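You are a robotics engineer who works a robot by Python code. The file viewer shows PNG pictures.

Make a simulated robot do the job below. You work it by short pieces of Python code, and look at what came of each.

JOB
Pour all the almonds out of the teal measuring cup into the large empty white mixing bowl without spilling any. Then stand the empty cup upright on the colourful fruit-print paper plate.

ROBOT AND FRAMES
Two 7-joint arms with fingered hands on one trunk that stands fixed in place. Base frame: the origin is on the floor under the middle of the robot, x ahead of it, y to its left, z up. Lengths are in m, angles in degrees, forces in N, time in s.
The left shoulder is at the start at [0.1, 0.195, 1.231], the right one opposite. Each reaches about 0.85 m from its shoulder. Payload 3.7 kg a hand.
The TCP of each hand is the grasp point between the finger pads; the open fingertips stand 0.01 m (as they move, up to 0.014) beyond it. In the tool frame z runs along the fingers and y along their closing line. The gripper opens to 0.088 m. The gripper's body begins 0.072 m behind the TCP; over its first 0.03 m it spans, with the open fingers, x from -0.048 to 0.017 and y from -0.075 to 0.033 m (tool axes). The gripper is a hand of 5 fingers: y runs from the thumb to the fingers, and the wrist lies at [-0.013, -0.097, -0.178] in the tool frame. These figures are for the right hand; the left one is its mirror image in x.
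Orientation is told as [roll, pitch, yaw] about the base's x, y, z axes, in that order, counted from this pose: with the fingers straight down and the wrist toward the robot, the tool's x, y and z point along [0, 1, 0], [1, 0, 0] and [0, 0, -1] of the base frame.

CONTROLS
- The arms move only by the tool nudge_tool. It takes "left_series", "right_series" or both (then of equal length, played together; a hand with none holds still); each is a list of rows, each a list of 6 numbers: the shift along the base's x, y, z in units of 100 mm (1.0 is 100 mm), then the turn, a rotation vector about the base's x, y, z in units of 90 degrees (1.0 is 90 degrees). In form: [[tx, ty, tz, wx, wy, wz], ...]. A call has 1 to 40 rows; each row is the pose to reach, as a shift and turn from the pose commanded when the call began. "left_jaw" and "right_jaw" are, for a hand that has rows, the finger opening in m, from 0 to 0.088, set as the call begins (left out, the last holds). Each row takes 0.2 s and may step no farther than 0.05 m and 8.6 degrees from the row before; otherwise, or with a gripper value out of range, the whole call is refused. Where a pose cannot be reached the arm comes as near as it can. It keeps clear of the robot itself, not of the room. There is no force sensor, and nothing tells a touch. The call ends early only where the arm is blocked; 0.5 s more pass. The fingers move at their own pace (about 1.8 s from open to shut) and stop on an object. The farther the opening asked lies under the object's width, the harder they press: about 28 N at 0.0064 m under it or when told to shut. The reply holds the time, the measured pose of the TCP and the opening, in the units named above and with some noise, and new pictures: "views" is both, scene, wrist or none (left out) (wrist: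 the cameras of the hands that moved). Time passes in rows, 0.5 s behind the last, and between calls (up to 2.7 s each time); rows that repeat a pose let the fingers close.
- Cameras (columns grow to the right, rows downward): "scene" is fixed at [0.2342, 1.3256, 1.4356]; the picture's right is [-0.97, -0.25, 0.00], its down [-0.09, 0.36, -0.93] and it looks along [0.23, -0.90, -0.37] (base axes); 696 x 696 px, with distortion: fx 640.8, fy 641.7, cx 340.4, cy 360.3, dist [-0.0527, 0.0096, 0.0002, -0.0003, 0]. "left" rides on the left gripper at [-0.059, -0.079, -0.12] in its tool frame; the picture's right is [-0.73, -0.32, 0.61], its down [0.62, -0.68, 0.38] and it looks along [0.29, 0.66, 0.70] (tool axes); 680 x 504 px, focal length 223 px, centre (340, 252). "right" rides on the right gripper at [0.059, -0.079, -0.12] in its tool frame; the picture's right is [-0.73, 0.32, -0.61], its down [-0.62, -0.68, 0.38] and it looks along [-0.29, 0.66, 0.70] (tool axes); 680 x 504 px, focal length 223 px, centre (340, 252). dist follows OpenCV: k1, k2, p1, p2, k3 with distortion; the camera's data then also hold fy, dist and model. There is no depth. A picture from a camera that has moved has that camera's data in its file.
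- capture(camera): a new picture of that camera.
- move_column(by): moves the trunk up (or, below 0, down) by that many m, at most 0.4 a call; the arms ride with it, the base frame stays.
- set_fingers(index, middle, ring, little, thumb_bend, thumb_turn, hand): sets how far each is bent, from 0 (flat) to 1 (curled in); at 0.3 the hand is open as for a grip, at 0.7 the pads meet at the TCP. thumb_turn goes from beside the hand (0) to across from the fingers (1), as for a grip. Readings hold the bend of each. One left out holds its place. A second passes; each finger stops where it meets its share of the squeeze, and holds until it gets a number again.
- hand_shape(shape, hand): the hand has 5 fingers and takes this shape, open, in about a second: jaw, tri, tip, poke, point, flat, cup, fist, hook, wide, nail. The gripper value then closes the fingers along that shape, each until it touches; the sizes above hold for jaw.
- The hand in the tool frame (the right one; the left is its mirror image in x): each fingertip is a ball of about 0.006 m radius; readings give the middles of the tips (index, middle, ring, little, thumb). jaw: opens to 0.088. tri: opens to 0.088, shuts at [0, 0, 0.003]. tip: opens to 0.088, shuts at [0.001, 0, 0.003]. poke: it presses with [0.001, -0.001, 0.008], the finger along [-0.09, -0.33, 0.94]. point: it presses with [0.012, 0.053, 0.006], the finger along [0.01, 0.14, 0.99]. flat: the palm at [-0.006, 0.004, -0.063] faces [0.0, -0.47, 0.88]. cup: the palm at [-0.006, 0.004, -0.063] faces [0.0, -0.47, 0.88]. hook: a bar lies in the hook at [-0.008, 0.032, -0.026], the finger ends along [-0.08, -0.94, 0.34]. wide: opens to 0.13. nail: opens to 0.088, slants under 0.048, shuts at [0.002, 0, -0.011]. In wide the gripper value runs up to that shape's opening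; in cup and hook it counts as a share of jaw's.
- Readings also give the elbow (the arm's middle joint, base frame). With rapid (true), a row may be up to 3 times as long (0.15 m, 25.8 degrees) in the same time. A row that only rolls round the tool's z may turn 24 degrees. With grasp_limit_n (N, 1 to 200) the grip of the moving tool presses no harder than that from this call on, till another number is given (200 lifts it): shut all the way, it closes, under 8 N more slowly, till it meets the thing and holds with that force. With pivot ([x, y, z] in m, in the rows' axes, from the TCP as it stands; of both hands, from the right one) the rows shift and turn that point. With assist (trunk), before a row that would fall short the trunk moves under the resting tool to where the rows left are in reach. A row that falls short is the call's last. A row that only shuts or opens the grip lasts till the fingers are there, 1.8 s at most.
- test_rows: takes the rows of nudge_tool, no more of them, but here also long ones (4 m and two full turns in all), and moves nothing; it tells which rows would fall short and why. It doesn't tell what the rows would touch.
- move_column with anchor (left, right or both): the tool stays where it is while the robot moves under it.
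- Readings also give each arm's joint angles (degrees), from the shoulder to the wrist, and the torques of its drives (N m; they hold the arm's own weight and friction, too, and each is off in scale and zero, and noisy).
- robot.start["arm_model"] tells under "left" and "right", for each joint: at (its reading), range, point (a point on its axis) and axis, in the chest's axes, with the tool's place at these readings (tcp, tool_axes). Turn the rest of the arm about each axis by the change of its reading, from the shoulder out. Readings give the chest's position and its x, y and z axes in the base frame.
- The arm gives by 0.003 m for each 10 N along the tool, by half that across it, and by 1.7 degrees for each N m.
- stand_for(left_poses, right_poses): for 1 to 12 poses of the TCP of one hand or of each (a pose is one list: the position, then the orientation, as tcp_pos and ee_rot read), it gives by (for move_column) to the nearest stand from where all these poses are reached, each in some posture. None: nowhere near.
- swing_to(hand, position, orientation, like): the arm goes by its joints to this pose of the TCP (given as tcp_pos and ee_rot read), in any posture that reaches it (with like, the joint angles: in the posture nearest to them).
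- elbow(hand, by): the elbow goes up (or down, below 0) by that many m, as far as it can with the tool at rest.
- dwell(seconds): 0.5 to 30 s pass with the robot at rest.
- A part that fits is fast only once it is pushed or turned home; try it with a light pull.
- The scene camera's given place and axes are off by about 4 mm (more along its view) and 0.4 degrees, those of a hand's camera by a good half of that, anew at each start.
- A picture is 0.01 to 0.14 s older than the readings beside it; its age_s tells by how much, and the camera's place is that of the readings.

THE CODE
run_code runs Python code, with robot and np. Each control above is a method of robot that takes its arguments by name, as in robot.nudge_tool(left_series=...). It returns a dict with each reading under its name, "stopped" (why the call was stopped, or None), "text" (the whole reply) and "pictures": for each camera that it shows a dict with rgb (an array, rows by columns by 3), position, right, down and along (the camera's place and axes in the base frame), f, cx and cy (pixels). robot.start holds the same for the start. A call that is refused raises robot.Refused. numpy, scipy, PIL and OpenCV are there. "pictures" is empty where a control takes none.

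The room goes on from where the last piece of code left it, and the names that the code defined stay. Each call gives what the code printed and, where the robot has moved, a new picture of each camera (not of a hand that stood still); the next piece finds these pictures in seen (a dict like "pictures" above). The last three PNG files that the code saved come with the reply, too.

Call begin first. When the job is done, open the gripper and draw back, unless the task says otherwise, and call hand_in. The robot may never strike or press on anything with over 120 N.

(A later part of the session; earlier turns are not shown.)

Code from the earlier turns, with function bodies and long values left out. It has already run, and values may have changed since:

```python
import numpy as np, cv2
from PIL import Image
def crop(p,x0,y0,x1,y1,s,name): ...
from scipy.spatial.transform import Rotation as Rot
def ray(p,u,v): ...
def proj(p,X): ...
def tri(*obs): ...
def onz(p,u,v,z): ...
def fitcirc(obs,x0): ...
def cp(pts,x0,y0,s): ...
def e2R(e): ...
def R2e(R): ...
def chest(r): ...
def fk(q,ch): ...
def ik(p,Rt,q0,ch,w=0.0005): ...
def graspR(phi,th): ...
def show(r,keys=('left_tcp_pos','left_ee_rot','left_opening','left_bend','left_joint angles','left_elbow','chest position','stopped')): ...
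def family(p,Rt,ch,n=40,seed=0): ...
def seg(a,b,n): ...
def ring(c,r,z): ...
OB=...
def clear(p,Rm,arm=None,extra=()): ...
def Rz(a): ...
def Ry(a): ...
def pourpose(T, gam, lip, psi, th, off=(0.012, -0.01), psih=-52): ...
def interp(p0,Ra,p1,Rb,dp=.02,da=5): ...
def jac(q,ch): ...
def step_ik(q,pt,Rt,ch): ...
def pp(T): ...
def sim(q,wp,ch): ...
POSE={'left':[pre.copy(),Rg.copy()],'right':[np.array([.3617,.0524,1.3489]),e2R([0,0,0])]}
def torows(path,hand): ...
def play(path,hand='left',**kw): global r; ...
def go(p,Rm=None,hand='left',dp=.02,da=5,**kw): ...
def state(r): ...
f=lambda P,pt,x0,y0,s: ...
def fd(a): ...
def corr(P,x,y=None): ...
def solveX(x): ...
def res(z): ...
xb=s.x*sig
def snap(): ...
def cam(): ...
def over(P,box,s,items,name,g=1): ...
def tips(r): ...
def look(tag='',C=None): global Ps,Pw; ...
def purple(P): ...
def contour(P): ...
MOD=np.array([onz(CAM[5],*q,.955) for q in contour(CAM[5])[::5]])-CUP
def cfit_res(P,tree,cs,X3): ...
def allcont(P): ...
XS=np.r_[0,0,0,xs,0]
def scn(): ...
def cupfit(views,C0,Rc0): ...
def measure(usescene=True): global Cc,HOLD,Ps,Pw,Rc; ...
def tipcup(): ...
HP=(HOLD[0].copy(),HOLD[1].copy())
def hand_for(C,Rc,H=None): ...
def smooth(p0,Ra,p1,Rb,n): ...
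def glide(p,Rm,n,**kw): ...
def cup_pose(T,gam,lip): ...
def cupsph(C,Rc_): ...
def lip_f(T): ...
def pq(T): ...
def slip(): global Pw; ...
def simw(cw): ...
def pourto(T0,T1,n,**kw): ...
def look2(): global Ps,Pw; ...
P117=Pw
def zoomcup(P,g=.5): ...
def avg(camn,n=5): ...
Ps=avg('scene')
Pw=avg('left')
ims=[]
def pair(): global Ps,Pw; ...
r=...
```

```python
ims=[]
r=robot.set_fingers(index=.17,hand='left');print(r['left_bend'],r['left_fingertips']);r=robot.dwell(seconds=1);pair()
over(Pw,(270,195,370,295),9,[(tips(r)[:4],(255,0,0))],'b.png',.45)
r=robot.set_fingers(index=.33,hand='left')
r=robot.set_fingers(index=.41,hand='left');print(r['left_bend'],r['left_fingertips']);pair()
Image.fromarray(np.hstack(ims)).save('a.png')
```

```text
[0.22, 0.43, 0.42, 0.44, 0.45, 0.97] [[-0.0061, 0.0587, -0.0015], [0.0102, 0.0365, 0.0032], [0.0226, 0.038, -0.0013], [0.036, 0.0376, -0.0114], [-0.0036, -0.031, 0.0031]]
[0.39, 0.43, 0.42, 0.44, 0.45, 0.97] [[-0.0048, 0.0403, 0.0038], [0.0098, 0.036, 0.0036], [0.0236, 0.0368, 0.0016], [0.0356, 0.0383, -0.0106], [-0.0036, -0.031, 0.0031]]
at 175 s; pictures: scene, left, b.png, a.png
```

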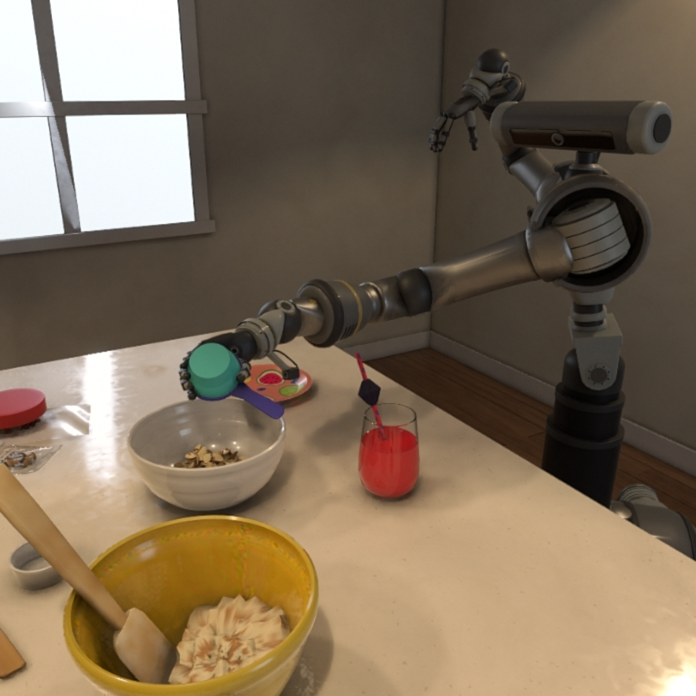

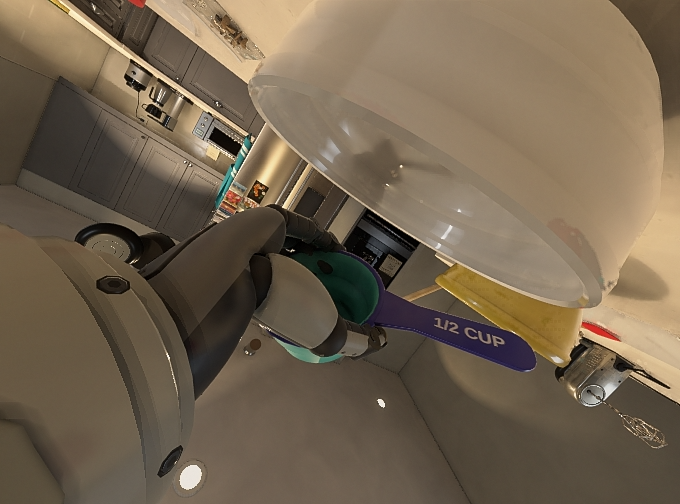

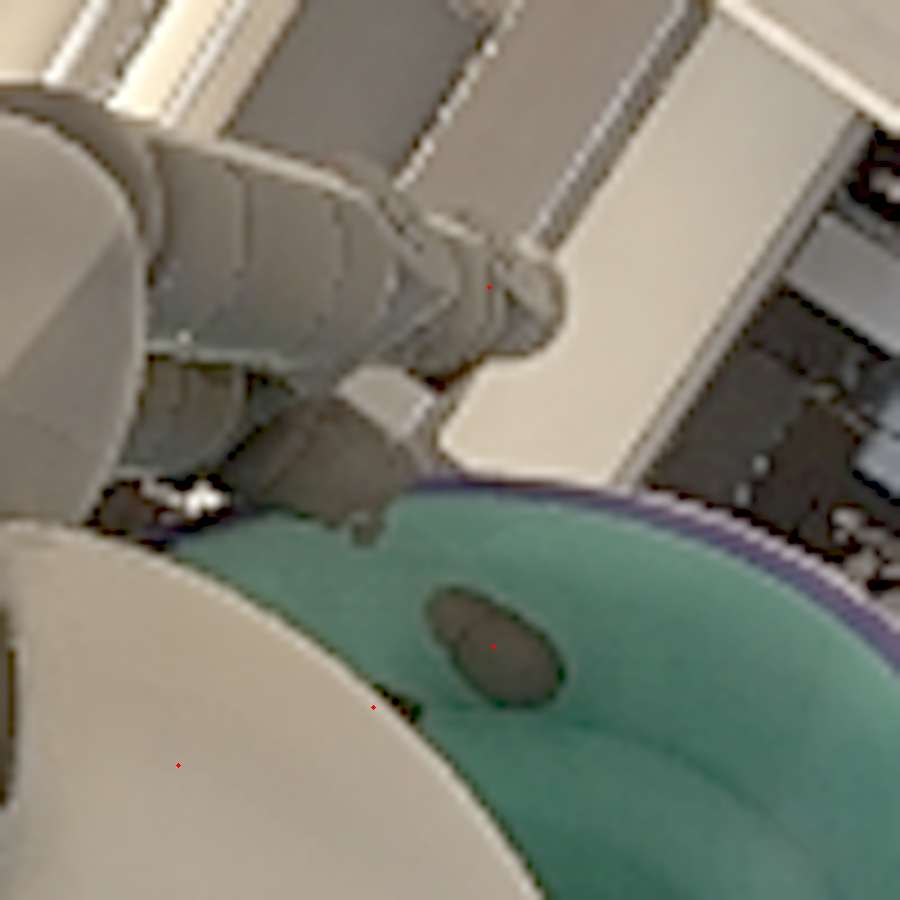

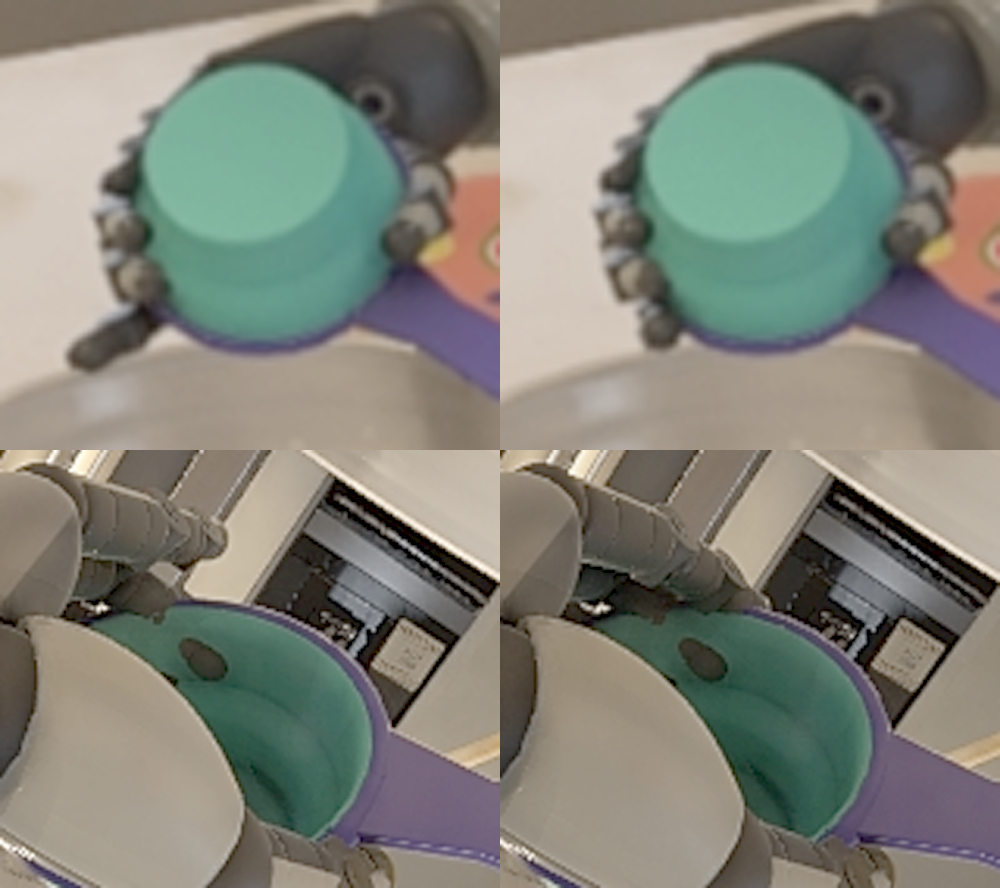

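```python
def pq2(T):
    C,Rc_=pq(T);return C+[0,0,.02],Rc_
glide(*hand_for(*pq2(135)),6);c=state(r)
ims=[]
for T0,T1 in [(135,115),(115,90),(90,55),(55,20)]:
    n=int(abs(T1-T0)/2.2);s=np.arange(1,n+1)/n;s=.35*s+.65*(.5-.5*np.cos(np.pi*s))
    path=[hand_for(*pq2(T0+(T1-T0)*k)) for k in s]
    t_=robot.test_rows(left_series=torows(path,'left'))['text']
    if not t_.startswith('every row'): print(t_);break
    play(path);c=state(r)
    P=scn();u,v=proj(P,np.array(r['left_tcp_pos']))[0].astype(int)
    a=cv2.resize(P['rgb'][v-55:v+45,u-50:u+50],None,fx=5,fy=5,interpolation=cv2.INTER_CUBIC);ims.append((255*(a/255.)**.6).astype(np.uint8))
    if T1==90: Pw=cam();over(Pw,(280,0,680,420),2.5,[],'b.png')
    if r.get('bad') or c['glass'][0]<.07 or c['table'][0]<.04:break
while len(ims)<4: ims.append(ims[-1])
Image.fromarray(np.vstack([np.hstack(ims[:2]),np.hstack(ims[2:])])).save('a.png')
```

```text
[0.6135, 0.5874, 1.097] [89.6, 17.5, 21.7] 0.056 [  75.  -12.   69.   74. -111.  -27.  -56.] elb [0.4042, 0.1496, 1.1133] {'bowl': (0.048, 'cam'), 'glass': (0.135, 'cam'), 'yellow': (0.255, 'f'), 'table': (0.123, 'cam')} chest [0.0767, 0.0001, 1.2402]
[0.6108, 0.6005, 1.0914] [68.6, 19.3, 21.0] 0.056 [ 78.  -5.  62.  68. -89. -49. -62.] elb [0.4155, 0.196, 1.1337] {'bowl': (0.071, 'f'), 'glass': (0.144, 'cam'), 'yellow': (0.24, 'f'), 'table': (0.148, 'f')} chest [0.0763, 0.0001, 1.2403]
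[0.6012, 0.6139, 1.09] [41.9, 17.7, 27.5] 0.056 [ 87.   7.  63.  56. -81. -68. -48.] elb [0.4186, 0.2627, 1.1849] {'bowl': (0.073, 'f'), 'glass': (0.135, 'fore'), 'yellow': (0.209, 'f'), 'table': (0.148, 'f')} chest [0.0769, -0.0, 1.2397]
[0.5783, 0.6062, 1.094] [6.9, 10.5, 61.4] 0.056 [ 94.  10.  72.  62. -78. -77. -10.] elb [0.4195, 0.2785, 1.2161] {'bowl': (0.073, 'f'), 'glass': (0.126, 'fore'), 'yellow': (0.172, 'f'), 'table': (0.16, 'f')} chest [0.0767, 0.0002, 1.2401]
[0.5754, 0.5753, 1.1203] [-26.6, -0.3, 91.2] 0.056 [ 85.  -5.  67.  94. -59. -70.  18.] elb [0.4227, 0.1934, 1.165] {'bowl': (0.096, 'f'), 'glass': (0.097, 'flange'), 'yellow': (0.206, 'f'), 'table': (0.188, 'f')} chest [0.0768, -0.0, 1.24]
at 188 s; pictures: scene, left, b.png, a.png
```

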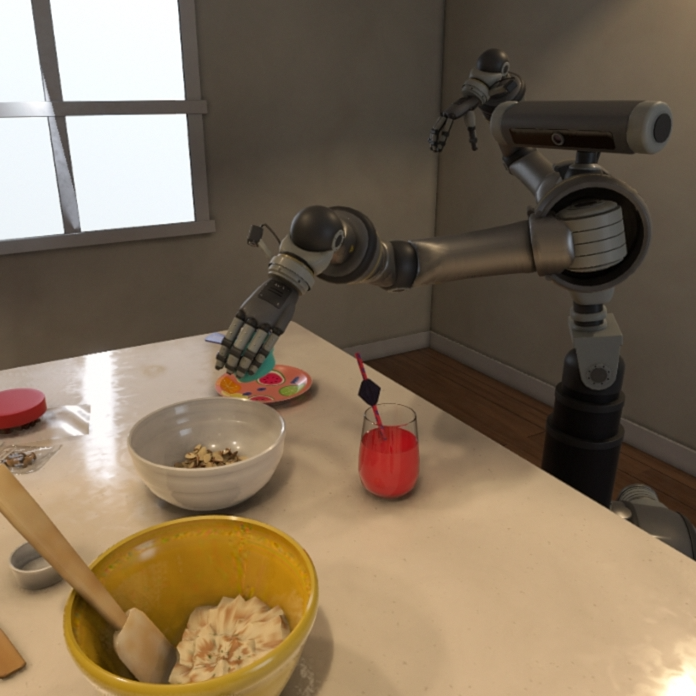

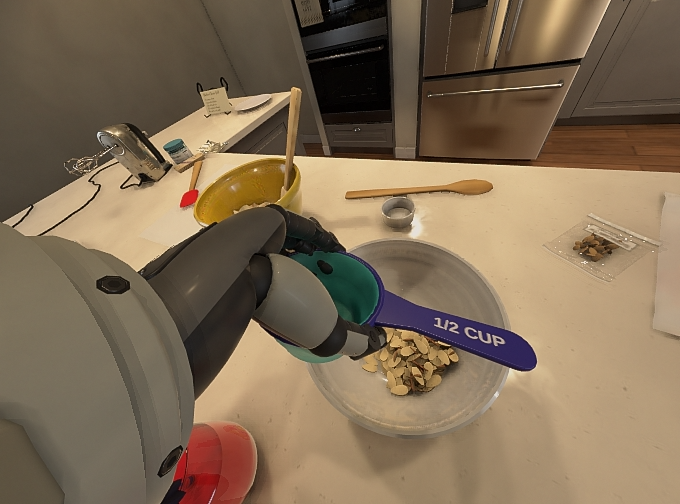

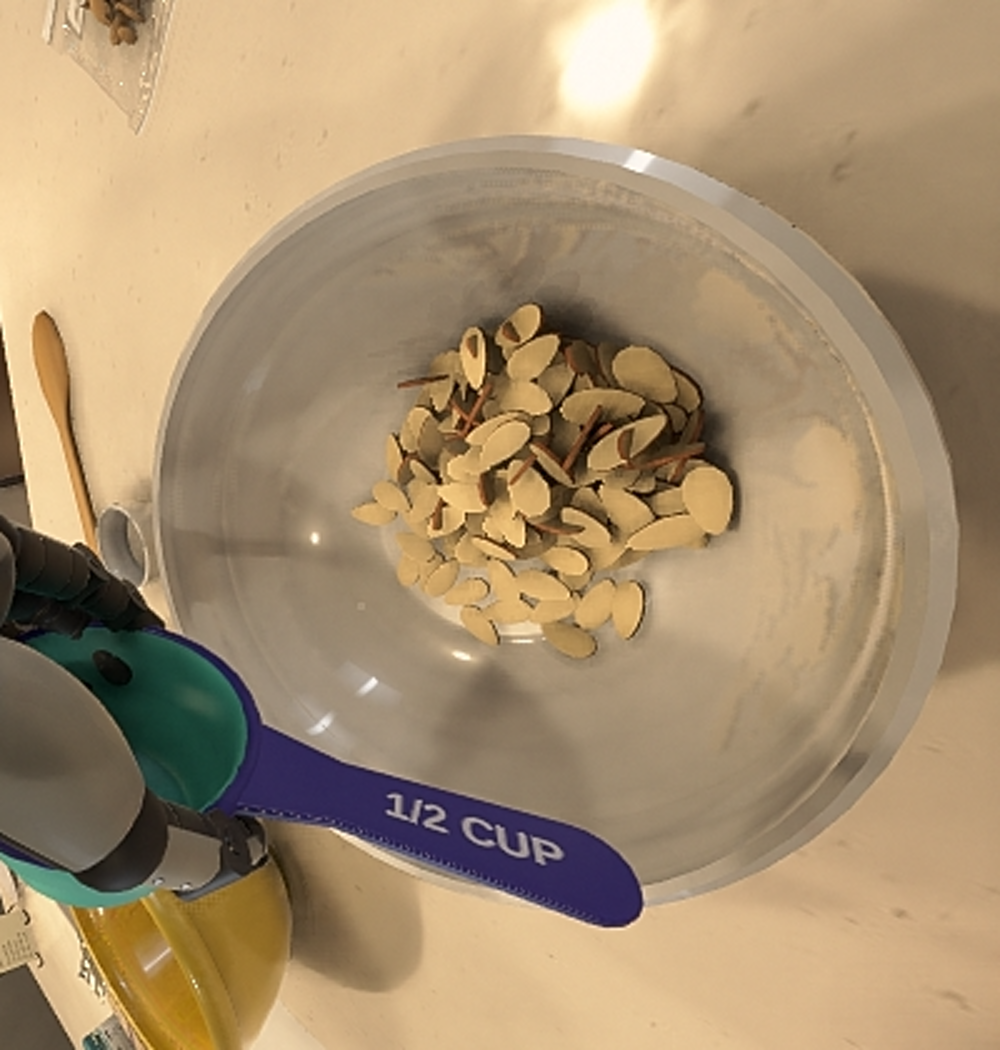

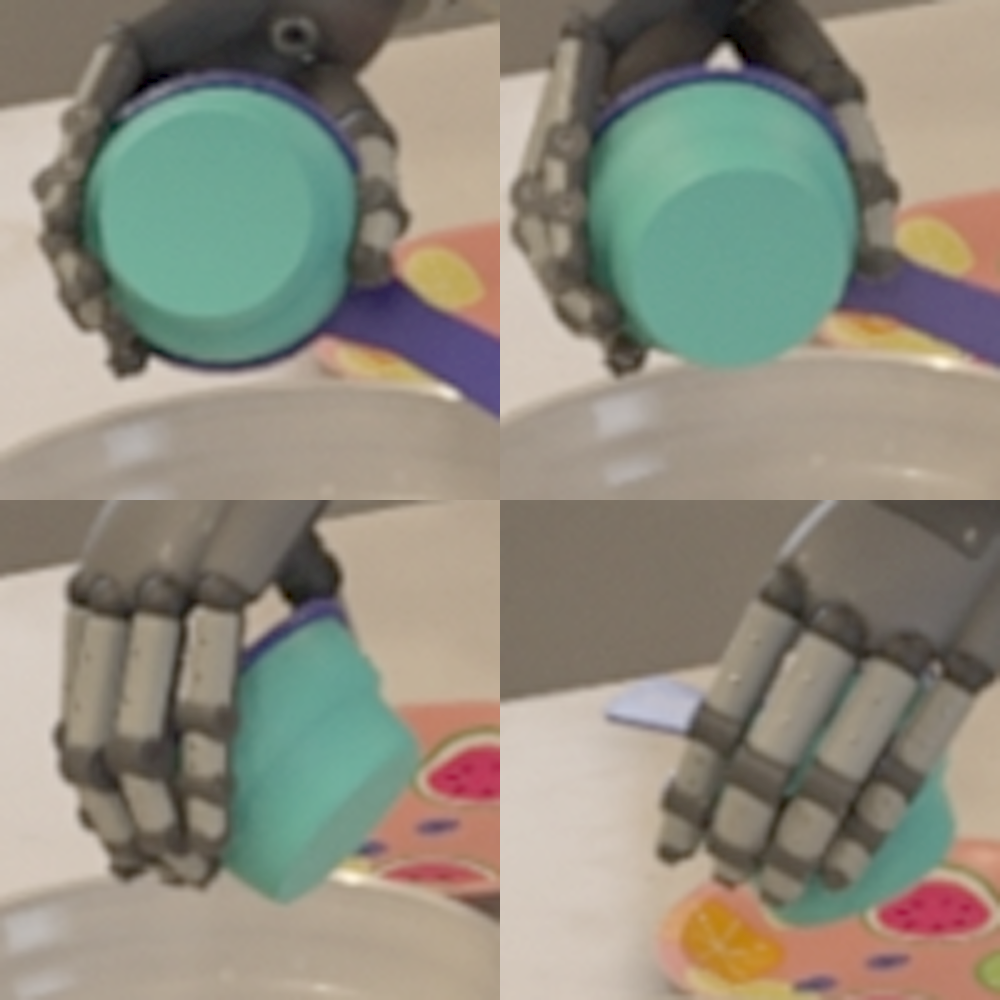

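```python
PL=np.array([.6704,.2463,.932])
OB['plate']=np.vstack([ring(PL,.095,.932),ring(PL,.075,.924)])
for yaw in (-50,-70,-90):
    print('yaw',yaw)
    cw=[('up',np.array([.59,.55,1.15]),Rz(-20)),('m1',np.array([.63,.44,1.15]),Rz(-20+(yaw+20)*.4)),('m2',np.array([.655,.33,1.13]),Rz(-20+(yaw+20)*.8)),('over',np.array([.67,.246,1.10]),Rz(yaw)),('down',np.array([.67,.246,.96]),Rz(yaw))]
    simw(cw)
```

```text
yaw -50
up [ 80. -14.  66. 100. -51. -54.  29.] [0.41 0.14 1.14] 0.457 (0.099, 'flange') (0.09, 'cup') (0.167, 'up')
m1 [ 78. -27.  62. 106. -49. -56.  25.] [0.39 0.07 1.14] 0.435 (0.156, 'f') (0.09, 'cup') (0.178, 'cup')
m2 [ 73. -39.  59. 109. -45. -55.  21.] [0.35 0.01 1.13] 0.422 (0.222, 'f') (0.141, 'f') (0.158, 'cup')
over [ 68. -48.  58. 107. -45. -48.  23.] [ 0.31 -0.04  1.13] 0.427 (0.286, 'flange') (0.201, 'f') (0.128, 'cup')
down [ 54. -45.  60.  99. -31. -33.  21.] [ 0.29 -0.02  1.07] 0.463 (0.284, 'flange') (0.19, 'f') (-0.012, 'cup')
every row is in reach
left fingertips at the last pose, as now bent (base frame): [[0.708, 0.272, 0.958], [0.697, 0.273, 0.947], [0.687, 0.279, 0.938], [0.671, 0.286, 0.939], [0.681, 0.207, 0.948]]
yaw -70
up [ 80. -14.  66. 100. -51. -54.  29.] [0.41 0.14 1.14] 0.457 (0.099, 'flange') (0.09, 'cup') (0.167, 'up')
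m1 [ 77. -24.  63. 107. -39. -62.  15.] [0.39 0.08 1.13] 0.428 (0.146, 'flange') (0.09, 'cup') (0.178, 'cup')
m2 [ 73. -33.  60. 111. -28. -69.   4.] [0.37 0.03 1.12] 0.413 (0.198, 'flange') (0.144, 'f') (0.158, 'cup')
over [ 68. -41.  58. 110. -24. -67.   0.] [ 0.33 -0.    1.11] 0.417 (0.245, 'wrist') (0.202, 'f') (0.128, 'cup')
down [ 55. -39.  62. 101.  -7. -53.  -7.] [0.3  0.01 1.05] 0.453 (0.23, 'wrist') (0.186, 'f') (-0.012, 'cup')
every row is in reach
left fingertips at the last pose, as now bent (base frame): [[0.714, 0.258, 0.958], [0.704, 0.262, 0.947], [0.697, 0.271, 0.938], [0.685, 0.284, 0.939], [0.667, 0.205, 0.948]]
yaw -90
up [ 80. -14.  66. 100. -51. -54.  29.] [0.41 0.14 1.14] 0.457 (0.099, 'flange') (0.09, 'cup') (0.167, 'up')
m1 [ 77. -22.  63. 108. -31. -69.   7.] [0.4  0.1  1.13] 0.426 (0.135, 'flange') (0.09, 'cup') (0.157, 'up')
m2 [ 74. -27.  62. 109. -17. -85.  -8.] [0.38 0.07 1.12] 0.423 (0.166, 'wrist') (0.15, 'f') (0.158, 'cup')
over [ 71. -33.  61. 106. -11. -87. -14.] [0.36 0.04 1.11] 0.433 (0.198, 'wrist') (0.204, 'f') (0.128, 'cup')
down [ 59. -32.  68.  97.   2. -74. -23.] [0.33 0.04 1.05] 0.468 (0.182, 'wrist') (0.165, 'flange') (-0.012, 'cup')
every row is in reach
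left fingertips at the last pose, as now bent (base frame): [[0.715, 0.242, 0.958], [0.708, 0.25, 0.947], [0.704, 0.261, 0.938], [0.697, 0.276, 0.939], [0.653, 0.209, 0.948]]
at 188 s; pictures: scene
```

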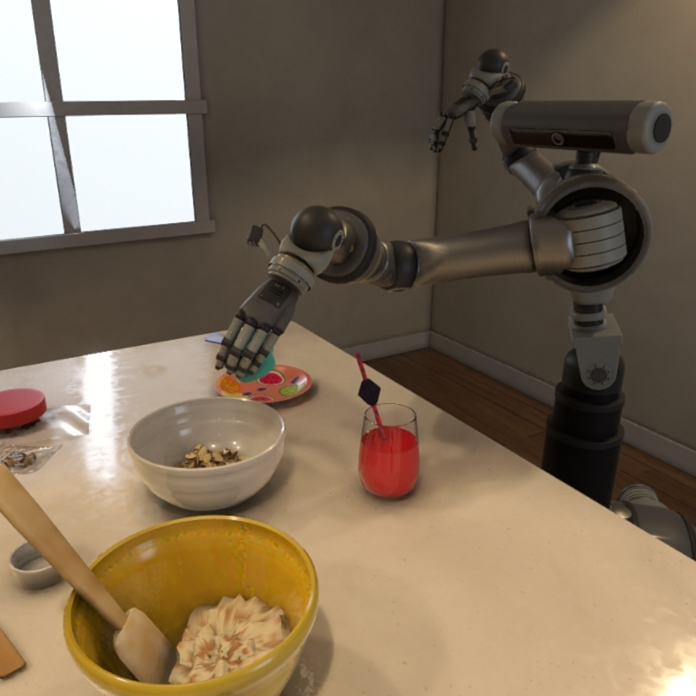

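```python
r=robot.elbow(hand='left',by=.17);state(r)
yaw=-80
cw=[('up',np.array([.595,.55,1.17]),Rz(-35)),('m1',np.array([.63,.44,1.17]),Rz(-58)),('m2',np.array([.655,.33,1.14]),Rz(-74)),('over',np.array([.67,.246,1.10]),Rz(yaw)),('down',np.array([.67,.246,.96]),Rz(yaw))]
simw(cw)
for n,C,Rc_ in cw[:2]:
    glide(*hand_for(C,Rc_),12);c=state(r)
    if r.get('bad') or c['glass'][0]<.06:break
```

```text
[0.5764, 0.5756, 1.118] [-26.6, -0.3, 91.2] 0.0561 [116.  -7. 104.  94. -82. -38.   4.] elb [0.4177, 0.1813, 1.3281] {'bowl': (0.094, 'f'), 'glass': (0.096, 'flange'), 'yellow': (0.205, 'f'), 'plate': (0.264, 'f'), 'table': (0.186, 'f')} chest [0.077, -0.0001, 1.2402]
up [116. -12. 105. 102. -43. -42. -24.] [0.42 0.15 1.33] 0.452 (0.103, 'flange') (0.109, 'cup') (0.198, 'cup')
m1 [117. -21. 106. 107. -39. -59. -35.] [0.41 0.1  1.33] 0.429 (0.135, 'flange') (0.109, 'cup') (0.198, 'cup')
m2 [115. -30. 110. 109. -35. -66. -41.] [0.39 0.05 1.31] 0.42 (0.175, 'wrist') (0.156, 'f') (0.168, 'cup')
over [112. -39. 114. 109. -28. -63. -43.] [0.37 0.01 1.29] 0.421 (0.22, 'wrist') (0.204, 'f') (0.128, 'cup')
down [ 95. -35. 118. 100. -10. -60. -55.] [0.38 0.03 1.21] 0.457 (0.204, 'wrist') (0.182, 'f') (-0.012, 'cup')
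every row is in reach
left fingertips at the last pose, as now bent (base frame): [[0.715, 0.25, 0.958], [0.707, 0.256, 0.947], [0.701, 0.266, 0.938], [0.691, 0.281, 0.939], [0.66, 0.207, 0.948]]
[0.6151, 0.5451, 1.1609] [-45.4, -6.9, 83.9] 0.0561 [128.  -7. 118. 101. -40. -32. -41.] elb [0.3926, 0.1781, 1.3909] {'bowl': (0.134, 'f'), 'glass': (0.103, 'flange'), 'yellow': (0.253, 'f'), 'plate': (0.267, 'f'), 'table': (0.229, 'f')} chest [0.0774, -0.0006, 1.2407]
[0.6455, 0.4296, 1.1621] [-45.6, -7.1, 61.0] 0.0561 [146.  -2. 141. 107. -37. -35. -74.] elb [0.3387, 0.2033, 1.4637] {'bowl': (0.133, 'f'), 'glass': (0.134, 'flange'), 'yellow': (0.36, 'f'), 'plate': (0.221, 'f'), 'table': (0.23, 'f')} chest [0.078, 0.0011, 1.238]
at 195 s; pictures: scene, left
```

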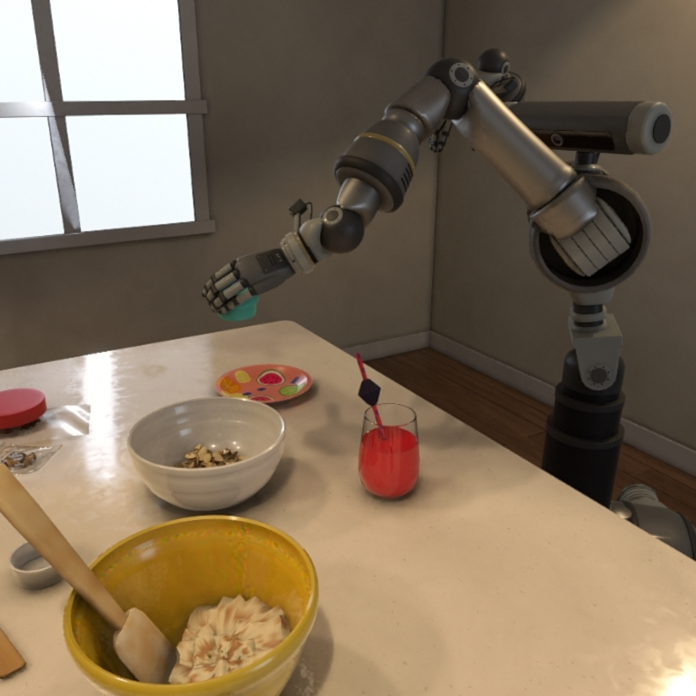

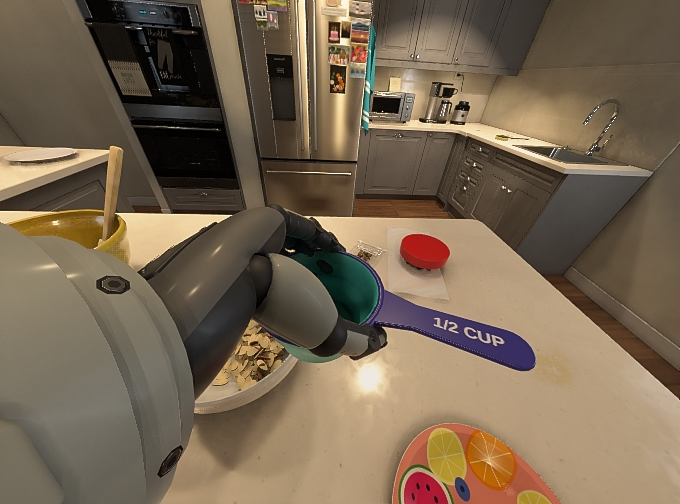

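```python
PV=[]
for C,Rc_ in [(np.array([.63,.37,1.12]),Rz(-76)),(np.array([.62,.34,1.04]),Rz(-80)),(np.array([.60,.28,1.04]),Rz(-80)),(np.array([.66,.25,1.10]),Rz(-80))]:
    path=smooth(*POSE['left'],*hand_for(C,Rc_),10)
    t_=robot.test_rows(left_series=torows(path,'left'))['text']
    if not t_.startswith('every row'): print(t_);break
    cc=min(min(v[0] for k,v in clear(a,B,None,cupsph(a+B@HP[0],B@HP[1])).items()) for a,B in path);print('planned clearance',cc)
    if cc<.04:break
    play(path);c=state(r);PV.append(cam())
    if r.get('bad') or c['glass'][0]<.06:break
while len(PV)<4:PV.append(PV[-1])
Image.fromarray(np.vstack([np.hstack([PV[0]['rgb'],PV[1]['rgb']]),np.hstack([PV[2]['rgb'],PV[3]['rgb']])])).save('a.png')
```

```text
planned clearance 0.103
[0.6411, 0.3542, 1.1122] [-45.7, -7.1, 43.2] 0.0561 [143.  -1. 145. 111. -42. -50. -82.] elb [0.3566, 0.2062, 1.4451] {'bowl': (0.112, 'f'), 'glass': (0.122, 'wrist'), 'yellow': (0.411, 'f'), 'plate': (0.165, 'f'), 'table': (0.18, 'f')} chest [0.0791, -0.0007, 1.2369]
planned clearance 0.051
[0.6308, 0.3242, 1.03] [-45.6, -6.9, 38.9] 0.0561 [130.  -3. 147. 111. -33. -60. -89.] elb [0.3936, 0.197, 1.3897] {'bowl': (0.088, 'f'), 'glass': (0.102, 'wrist'), 'yellow': (0.418, 'flange'), 'plate': (0.083, 'f'), 'table': (0.098, 'f')} chest [0.077, 0.0002, 1.2366]
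planned clearance 0.05
[0.6113, 0.2636, 1.0323] [-45.6, -6.9, 38.9] 0.0561 [130. -17. 147. 120. -24. -65. -84.] elb [0.3935, 0.115, 1.3756] {'bowl': (0.148, 'f'), 'glass': (0.159, 'wrist'), 'yellow': (0.477, 'flange'), 'plate': (0.084, 'f'), 'table': (0.1, 'f')} chest [0.0764, -0.0001, 1.2378]
left hand would fall short: row 9, 10 (row 9: the arm would meet the robot's body; short by 0.009 m and 0.0 degrees; another posture of the arm reaches the last pose; with assist the robot looks for a place from which the rows are in reach)
left fingertips at the last pose, as now bent (base frame): [[0.705, 0.254, 1.098], [0.697, 0.26, 1.087], [0.691, 0.27, 1.078], [0.681, 0.285, 1.079], [0.65, 0.211, 1.088]]
at 203 s; pictures: scene, left, a.png
```

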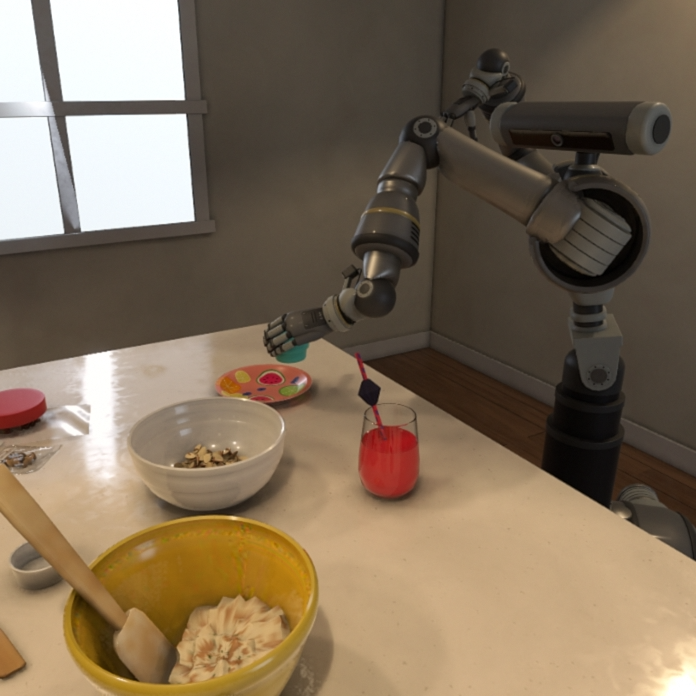

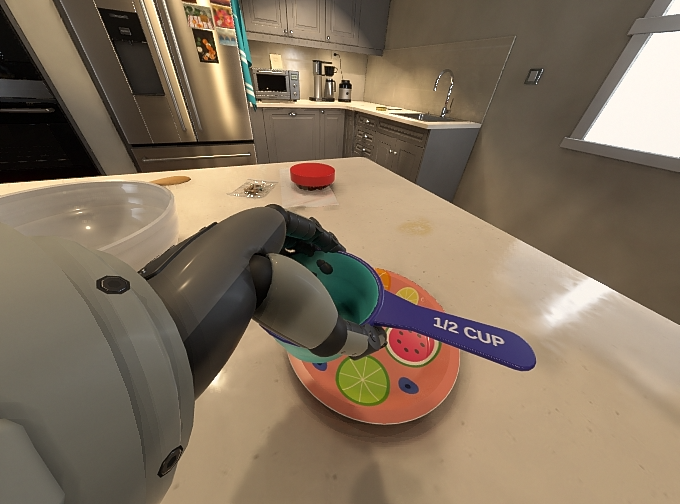

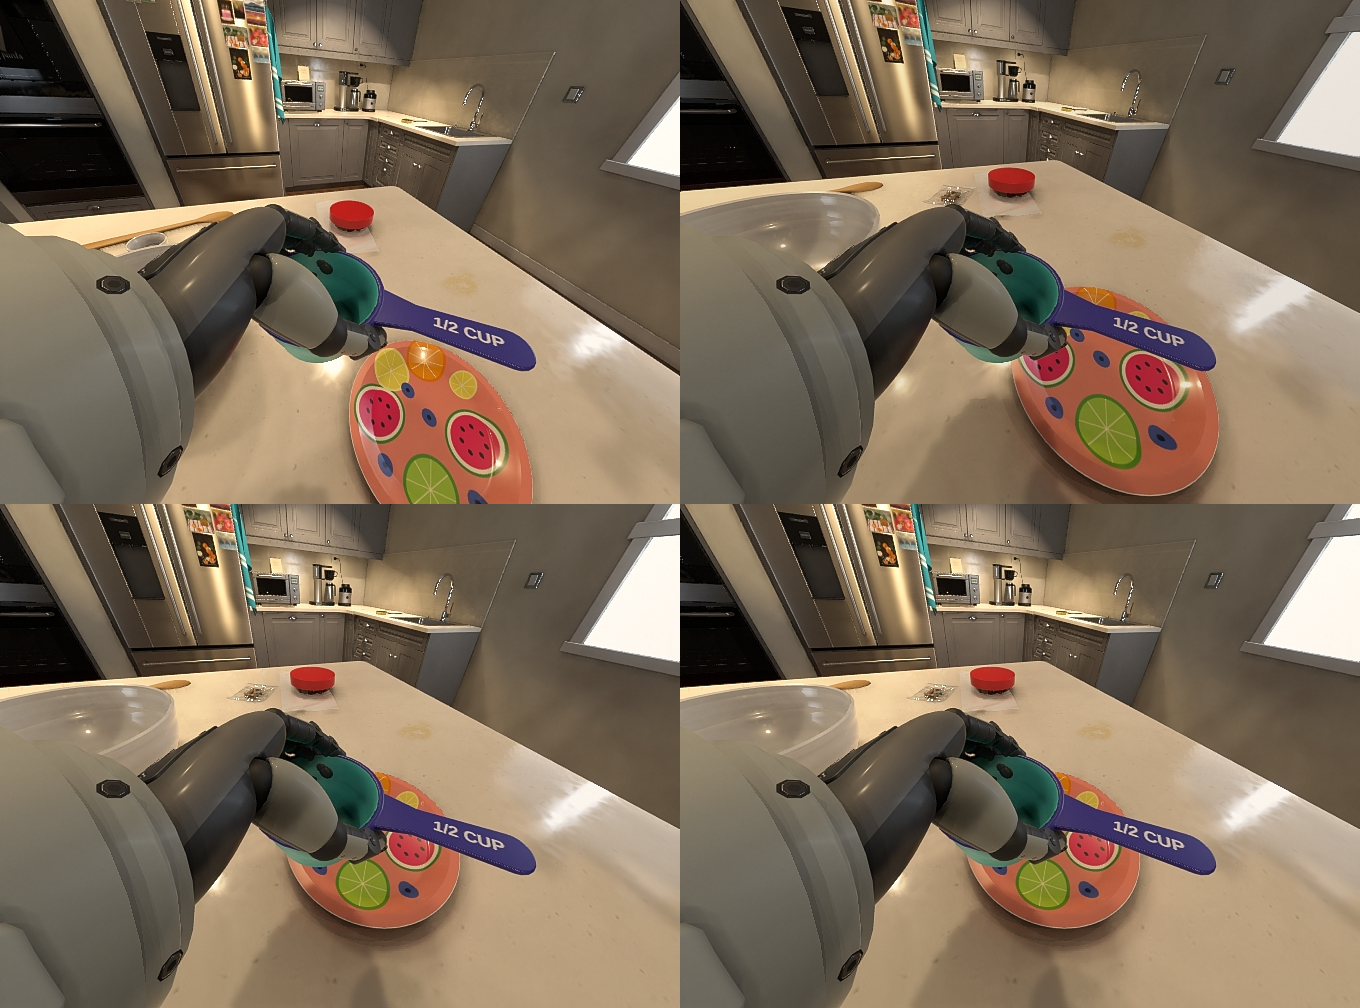

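```python
def blobs(P,kind):
    im=cv2.resize(P['rgb'],None,fx=4,fy=4,interpolation=cv2.INTER_CUBIC).astype(float)
    if kind=='blue': m=(im[...,2]>im[...,0]-5)&(im[...,2]>im[...,1])&(im.sum(2)<420)
    else: m=(im[...,0]<85)&(im[...,1]<45)&(im[...,0]>im[...,1]+8)
    m=cv2.morphologyEx(m.astype(np.uint8),cv2.MORPH_CLOSE,np.ones((5,5),np.uint8))
    n,lab,stt,cen=cv2.connectedComponentsWithStats(m)
    out=[]
    for i in range(1,n):
        q=(cen[i]+.5)/4-.5
        if (100 if kind=='blue' else 25)<stt[i,4]<(9000 if kind=='blue' else 900):
            X3=onz(P,*q,.918)
            if np.linalg.norm(X3[:2]-PL[:2])<.085: out.append((q,X3))
    return out
for kind in ('blue','seed'):
    Bs=[blobs(P,kind) for P in PV[:3]]
    for q,X3 in Bs[0]:
        obs=[(PV[0],*q)]
        for P,Bq in zip(PV[1:3],Bs[1:]):
            for q2,X2 in Bq:
                if np.linalg.norm(X2-X3)<(.008 if kind=='blue' else .0035): obs.append((P,*q2));break
        if len(obs)>1:
            Xt,e=tri(*obs);print(kind,Xt,e,'r',round(np.linalg.norm(Xt[:2]-PL[:2]),3))
pl=[(PV[0],np.array([(349,405),(362,365),(420,340),(480,375),(520,445),(360,460)],float)),(PV[1],np.array([(333,385),(352,440),(400,482),(465,495),(525,465),(538,420),(415,286)],float)),(PV[2],np.array([(300,385),(345,418),(385,424),(440,405),(460,365),(420,285)],float))]
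print(fitcirc(pl,[.67,.246,.93,.095]))
for yaw in (-80,-90,-100,-110):
    path=interp(*POSE['left'],*hand_for(np.array([.668,.248,1.01]),Rz(yaw)))
    path+=interp(*path[-1],*hand_for(np.array([.668,.248,.957]),Rz(yaw)));path+=interp(*path[-1],*hand_for(np.array([.65,.265,1.06]),Rz(yaw)))
    print(yaw,robot.test_rows(left_series=torows(path,'left'))['text'].split('\n')[0],clear(*hand_for(np.array([.668,.248,.957]),Rz(yaw))))
```

```text
blue [0.6738 0.2488 0.9175] [0.0002, 0.0002] r 0.004
blue [0.6166 0.2843 0.9041] [0.0009, 0.0017, 0.0008] r 0.066
blue [0.6275 0.1947 0.9072] [0.0016, 0.0015, 0.0001] r 0.067
seed [0.6545 0.2916 0.9175] [0.0, 0.0] r 0.048
seed [0.6422 0.3079 0.9173] [0.0001, 0.0001] r 0.068
seed [0.6443 0.297  0.9175] [0.0, 0.0] r 0.057
seed [0.6859 0.2027 0.9169] [0.0003, 0.0003] r 0.046
seed [0.6786 0.2122 0.9174] [0.0003, 0.0003] r 0.035
seed [0.6829 0.1922 0.9174] [0.0003, 0.0003] r 0.056
seed [0.6704 0.2104 0.9112] [0.0006, 0.0007, 0.0005] r 0.036
seed [0.6729 0.1877 0.917 ] [0.0003, 0.0003] r 0.059
seed [0.663  0.2016 0.911 ] [0.0007, 0.0007, 0.0005] r 0.045
seed [0.6623 0.1934 0.9177] [0.0003, 0.0003] r 0.054
(array([0.6739, 0.2475, 0.9209, 0.0982]), np.float64(2.74))
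-80 every row is in reach {'bowl': (0.18, 'f'), 'glass': (0.202, 'wrist'), 'yellow': (0.506, 'wrist'), 'plate': (0.018, 'f'), 'table': (0.016, 'f')}
-90 every row is in reach {'bowl': (0.163, 'flange'), 'glass': (0.179, 'wrist'), 'yellow': (0.479, 'wrist'), 'plate': (0.018, 'f'), 'table': (0.016, 'f')}
-100 every row is in reach {'bowl': (0.142, 'wrist'), 'glass': (0.162, 'wrist'), 'yellow': (0.453, 'wrist'), 'plate': (0.018, 'f'), 'table': (0.016, 'f')}
-110 every row is in reach {'bowl': (0.115, 'wrist'), 'glass': (0.151, 'wrist'), 'yellow': (0.431, 'wrist'), 'plate': (0.017, 'f'), 'table': (0.016, 'f')}
at 203 s; pictures: scene
```

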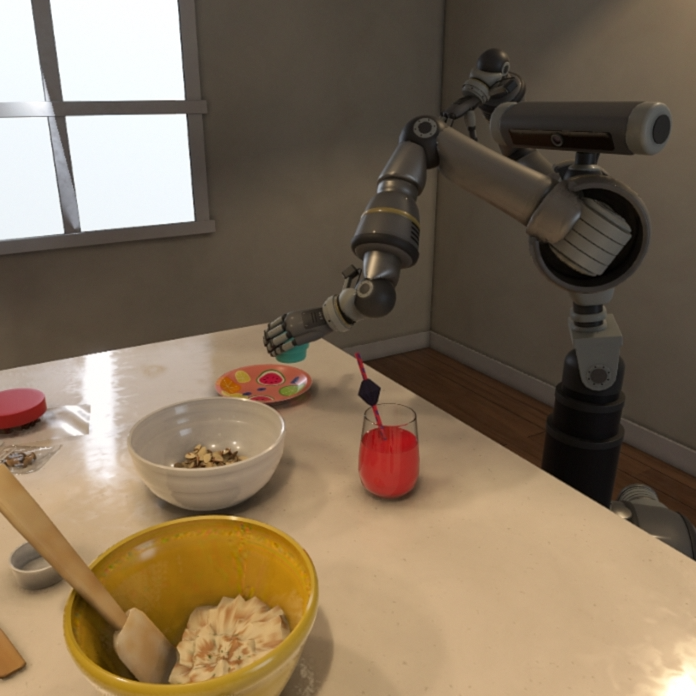

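```python
def inhand(n=3):
    out=[]
    for i in range(n):
        rr=robot.capture(camera='left');P=corr(rr['pictures']['left'],xb[:6])
        if 'left_tcp_pos' not in rr: rr=r
        p=np.array(rr['left_tcp_pos']);Rm=e2R(rr['left_ee_rot'])
        C,Rc_,k,e=cupfit([P],p+Rm@HP[0],Rm@HP[1])
        out.append(np.r_[Rm.T@(C-p),Rot.from_matrix(Rm.T@Rc_@HP[1].T).as_rotvec()]);print(out[-1][:3].round(4),np.degrees(out[-1][3:]).round(1),k,round(e,2))
    m=np.mean(out,0);return m[:3],Rot.from_rotvec(m[3:]).as_matrix()@HP[1]
yaw=-100
glide(*hand_for(np.array([.669,.247,1.0]),Rz(yaw)),12);state(r)
r=robot.dwell(seconds=.5)
print('old',HP[0].round(4));H2=inhand()
Pw=cam();p=np.array(r['left_tcp_pos']);Rm=e2R(r['left_ee_rot'])
over(Pw,(240,170,560,450),3,[(p+Rm@H2[0]+MOD[::2]@(Rm@H2[1]).T,(0,255,0))],'a.png')
```

```text
[0.6724, 0.2275, 0.9918] [-45.7, -6.9, 19.1] 0.0561 [119. -11. 146.  97. -40. -66. -82.] elb [0.4146, 0.1484, 1.3264] {'bowl': (0.153, 'flange'), 'glass': (0.163, 'wrist'), 'yellow': (0.457, 'wrist'), 'plate': (0.056, 'f'), 'table': (0.059, 'f')} chest [0.0759, 0.0008, 1.2402]
old [ 0.0079  0.0031 -0.0202]
[ 0.0103  0.0073 -0.016 ] [ 1.1 -5.1  0.6] [146] 0.24
[ 0.0104  0.0073 -0.0158] [ 1.1 -5.2  0.6] [148] 0.24
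[ 0.0102  0.0073 -0.0162] [ 1.1 -5.   0.6] [148] 0.24
at 206 s; pictures: scene, left, a.png
```

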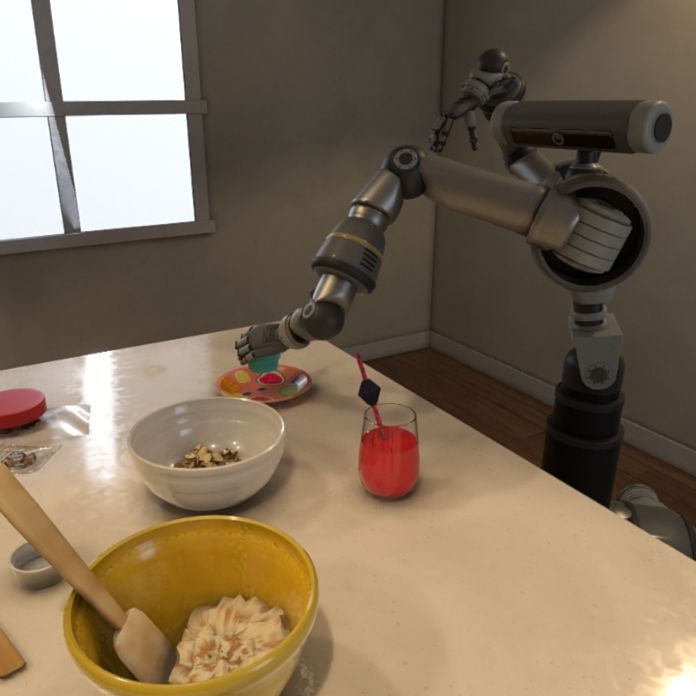

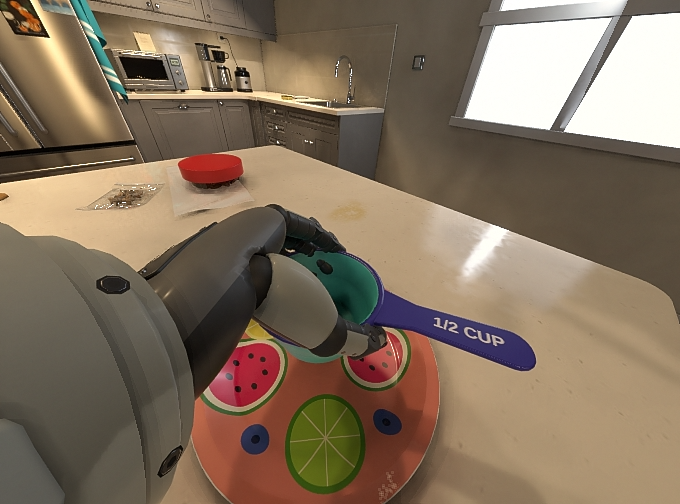

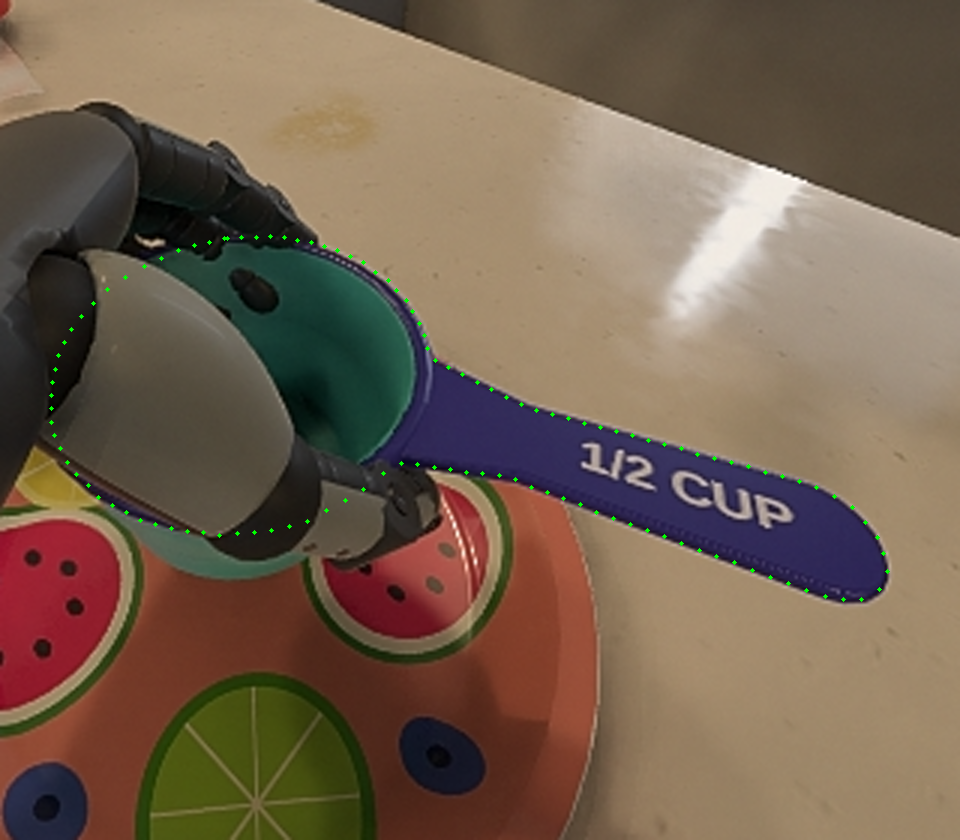

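```python
PV.append(Pw)
B0,B1,B3=[blobs(P,'seed') for P in (PV[0],PV[1],PV[-1])]
for q,X3 in B3:
    obs=[(PV[-1],*q)]
    for P,Bq in ((PV[0],B0),(PV[1],B1)):
        for q2,X2 in Bq:
            if np.linalg.norm(X2-X3)<.004: obs.append((P,*q2));break
    if len(obs)>2: print(tri(*obs))
def textpos(P,ref):
    g=lambda x:cv2.resize(cv2.cvtColor(x,cv2.COLOR_RGB2GRAY),None,fx=5,fy=5,interpolation=cv2.INTER_CUBIC)
    t_=g(ref['rgb'][322:338,440:470]);im=g(P['rgb'][307:353,425:485])
    m=cv2.matchTemplate(im,t_,cv2.TM_CCOEFF_NORMED);y,x=np.unravel_index(m.argmax(),m.shape);return (x/5-15,y/5-15,round(float(m.max()),2))
REFP=Pw
for z,n in ((.972,8),(.964,4),(.962,2),(.960,2),(.959,2),(.958,2)):
    glide(*hand_for(np.array([.669,.247,z]),Rz(yaw)),n);Pw=cam();tp=textpos(Pw,REFP)
    print(z,r['left_tcp_pos'],round(POSE['left'][0][2],4),tp,r['left_joint torques'],r['left_elbow'])
    if r.get('bad') or np.hypot(tp[0],tp[1])>.9:break
state(r)
over(Pw,(200,170,560,470),3,[],'a.png');over(avg('scene',3),(200,310,360,420),6,[],'b.png',.8)
```

```text
(array([0.6605, 0.2037, 0.9157]), [0.0005, 0.0002, 0.0006])
(array([0.6558, 0.2912, 0.9142]), [0.0005, 0.0001, 0.0005])
(array([0.6454, 0.2968, 0.9141]), [0.0005, 0.0001, 0.0005])
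(array([0.6427, 0.3078, 0.9154]), [0.0005, 0.0001, 0.0004])
0.972 [0.6729, 0.226, 0.9645] 0.9632 (np.float64(0.0), np.float64(0.0), 1.0) [16.95, -0.41, -4.61, -2.55, 0.46, -0.41, -0.07] [0.4196, 0.155, 1.3047]
0.964 [0.6722, 0.2277, 0.9541] 0.9552 (np.float64(0.0), np.float64(0.0), 1.0) [16.68, 0.59, -4.52, -2.45, 0.49, -0.49, -0.03] [0.4198, 0.1562, 1.2967]
0.962 [0.6739, 0.2274, 0.9536] 0.9532 (np.float64(0.0), np.float64(0.0), 1.0) [16.64, 0.31, -4.68, -2.14, 0.43, -0.49, -0.07] [0.4225, 0.1544, 1.2951]
0.96 [0.6743, 0.2278, 0.9522] 0.9512 (np.float64(0.0), np.float64(0.0), 1.0) [16.47, 0.58, -4.25, -2.19, 0.5, -0.48, -0.08] [0.4236, 0.1542, 1.2927]
0.959 [0.6728, 0.2277, 0.9503] 0.9502 (np.float64(0.0), np.float64(0.0), 1.0) [16.96, 0.32, -4.62, -2.26, 0.42, -0.46, -0.05] [0.4225, 0.1526, 1.2926]
0.958 [0.6735, 0.2277, 0.9501] 0.9492 (np.float64(0.0), np.float64(0.0), 1.0) [16.64, 0.43, -4.4, -2.1, 0.37, -0.38, -0.06] [0.4257, 0.1537, 1.2905]
[0.6735, 0.2277, 0.9501] [-45.7, -6.9, 19.0] 0.0561 [113. -10. 146.  93. -36. -66. -85.] elb [0.4257, 0.1537, 1.2905] {'bowl': (0.142, 'wrist'), 'glass': (0.163, 'wrist'), 'yellow': (0.454, 'wrist'), 'plate': (0.019, 'f'), 'table': (0.018, 'f')} chest [0.0759, 0.0008, 1.2402]
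at 212 s; pictures: scene, left, a.png, b.png
```

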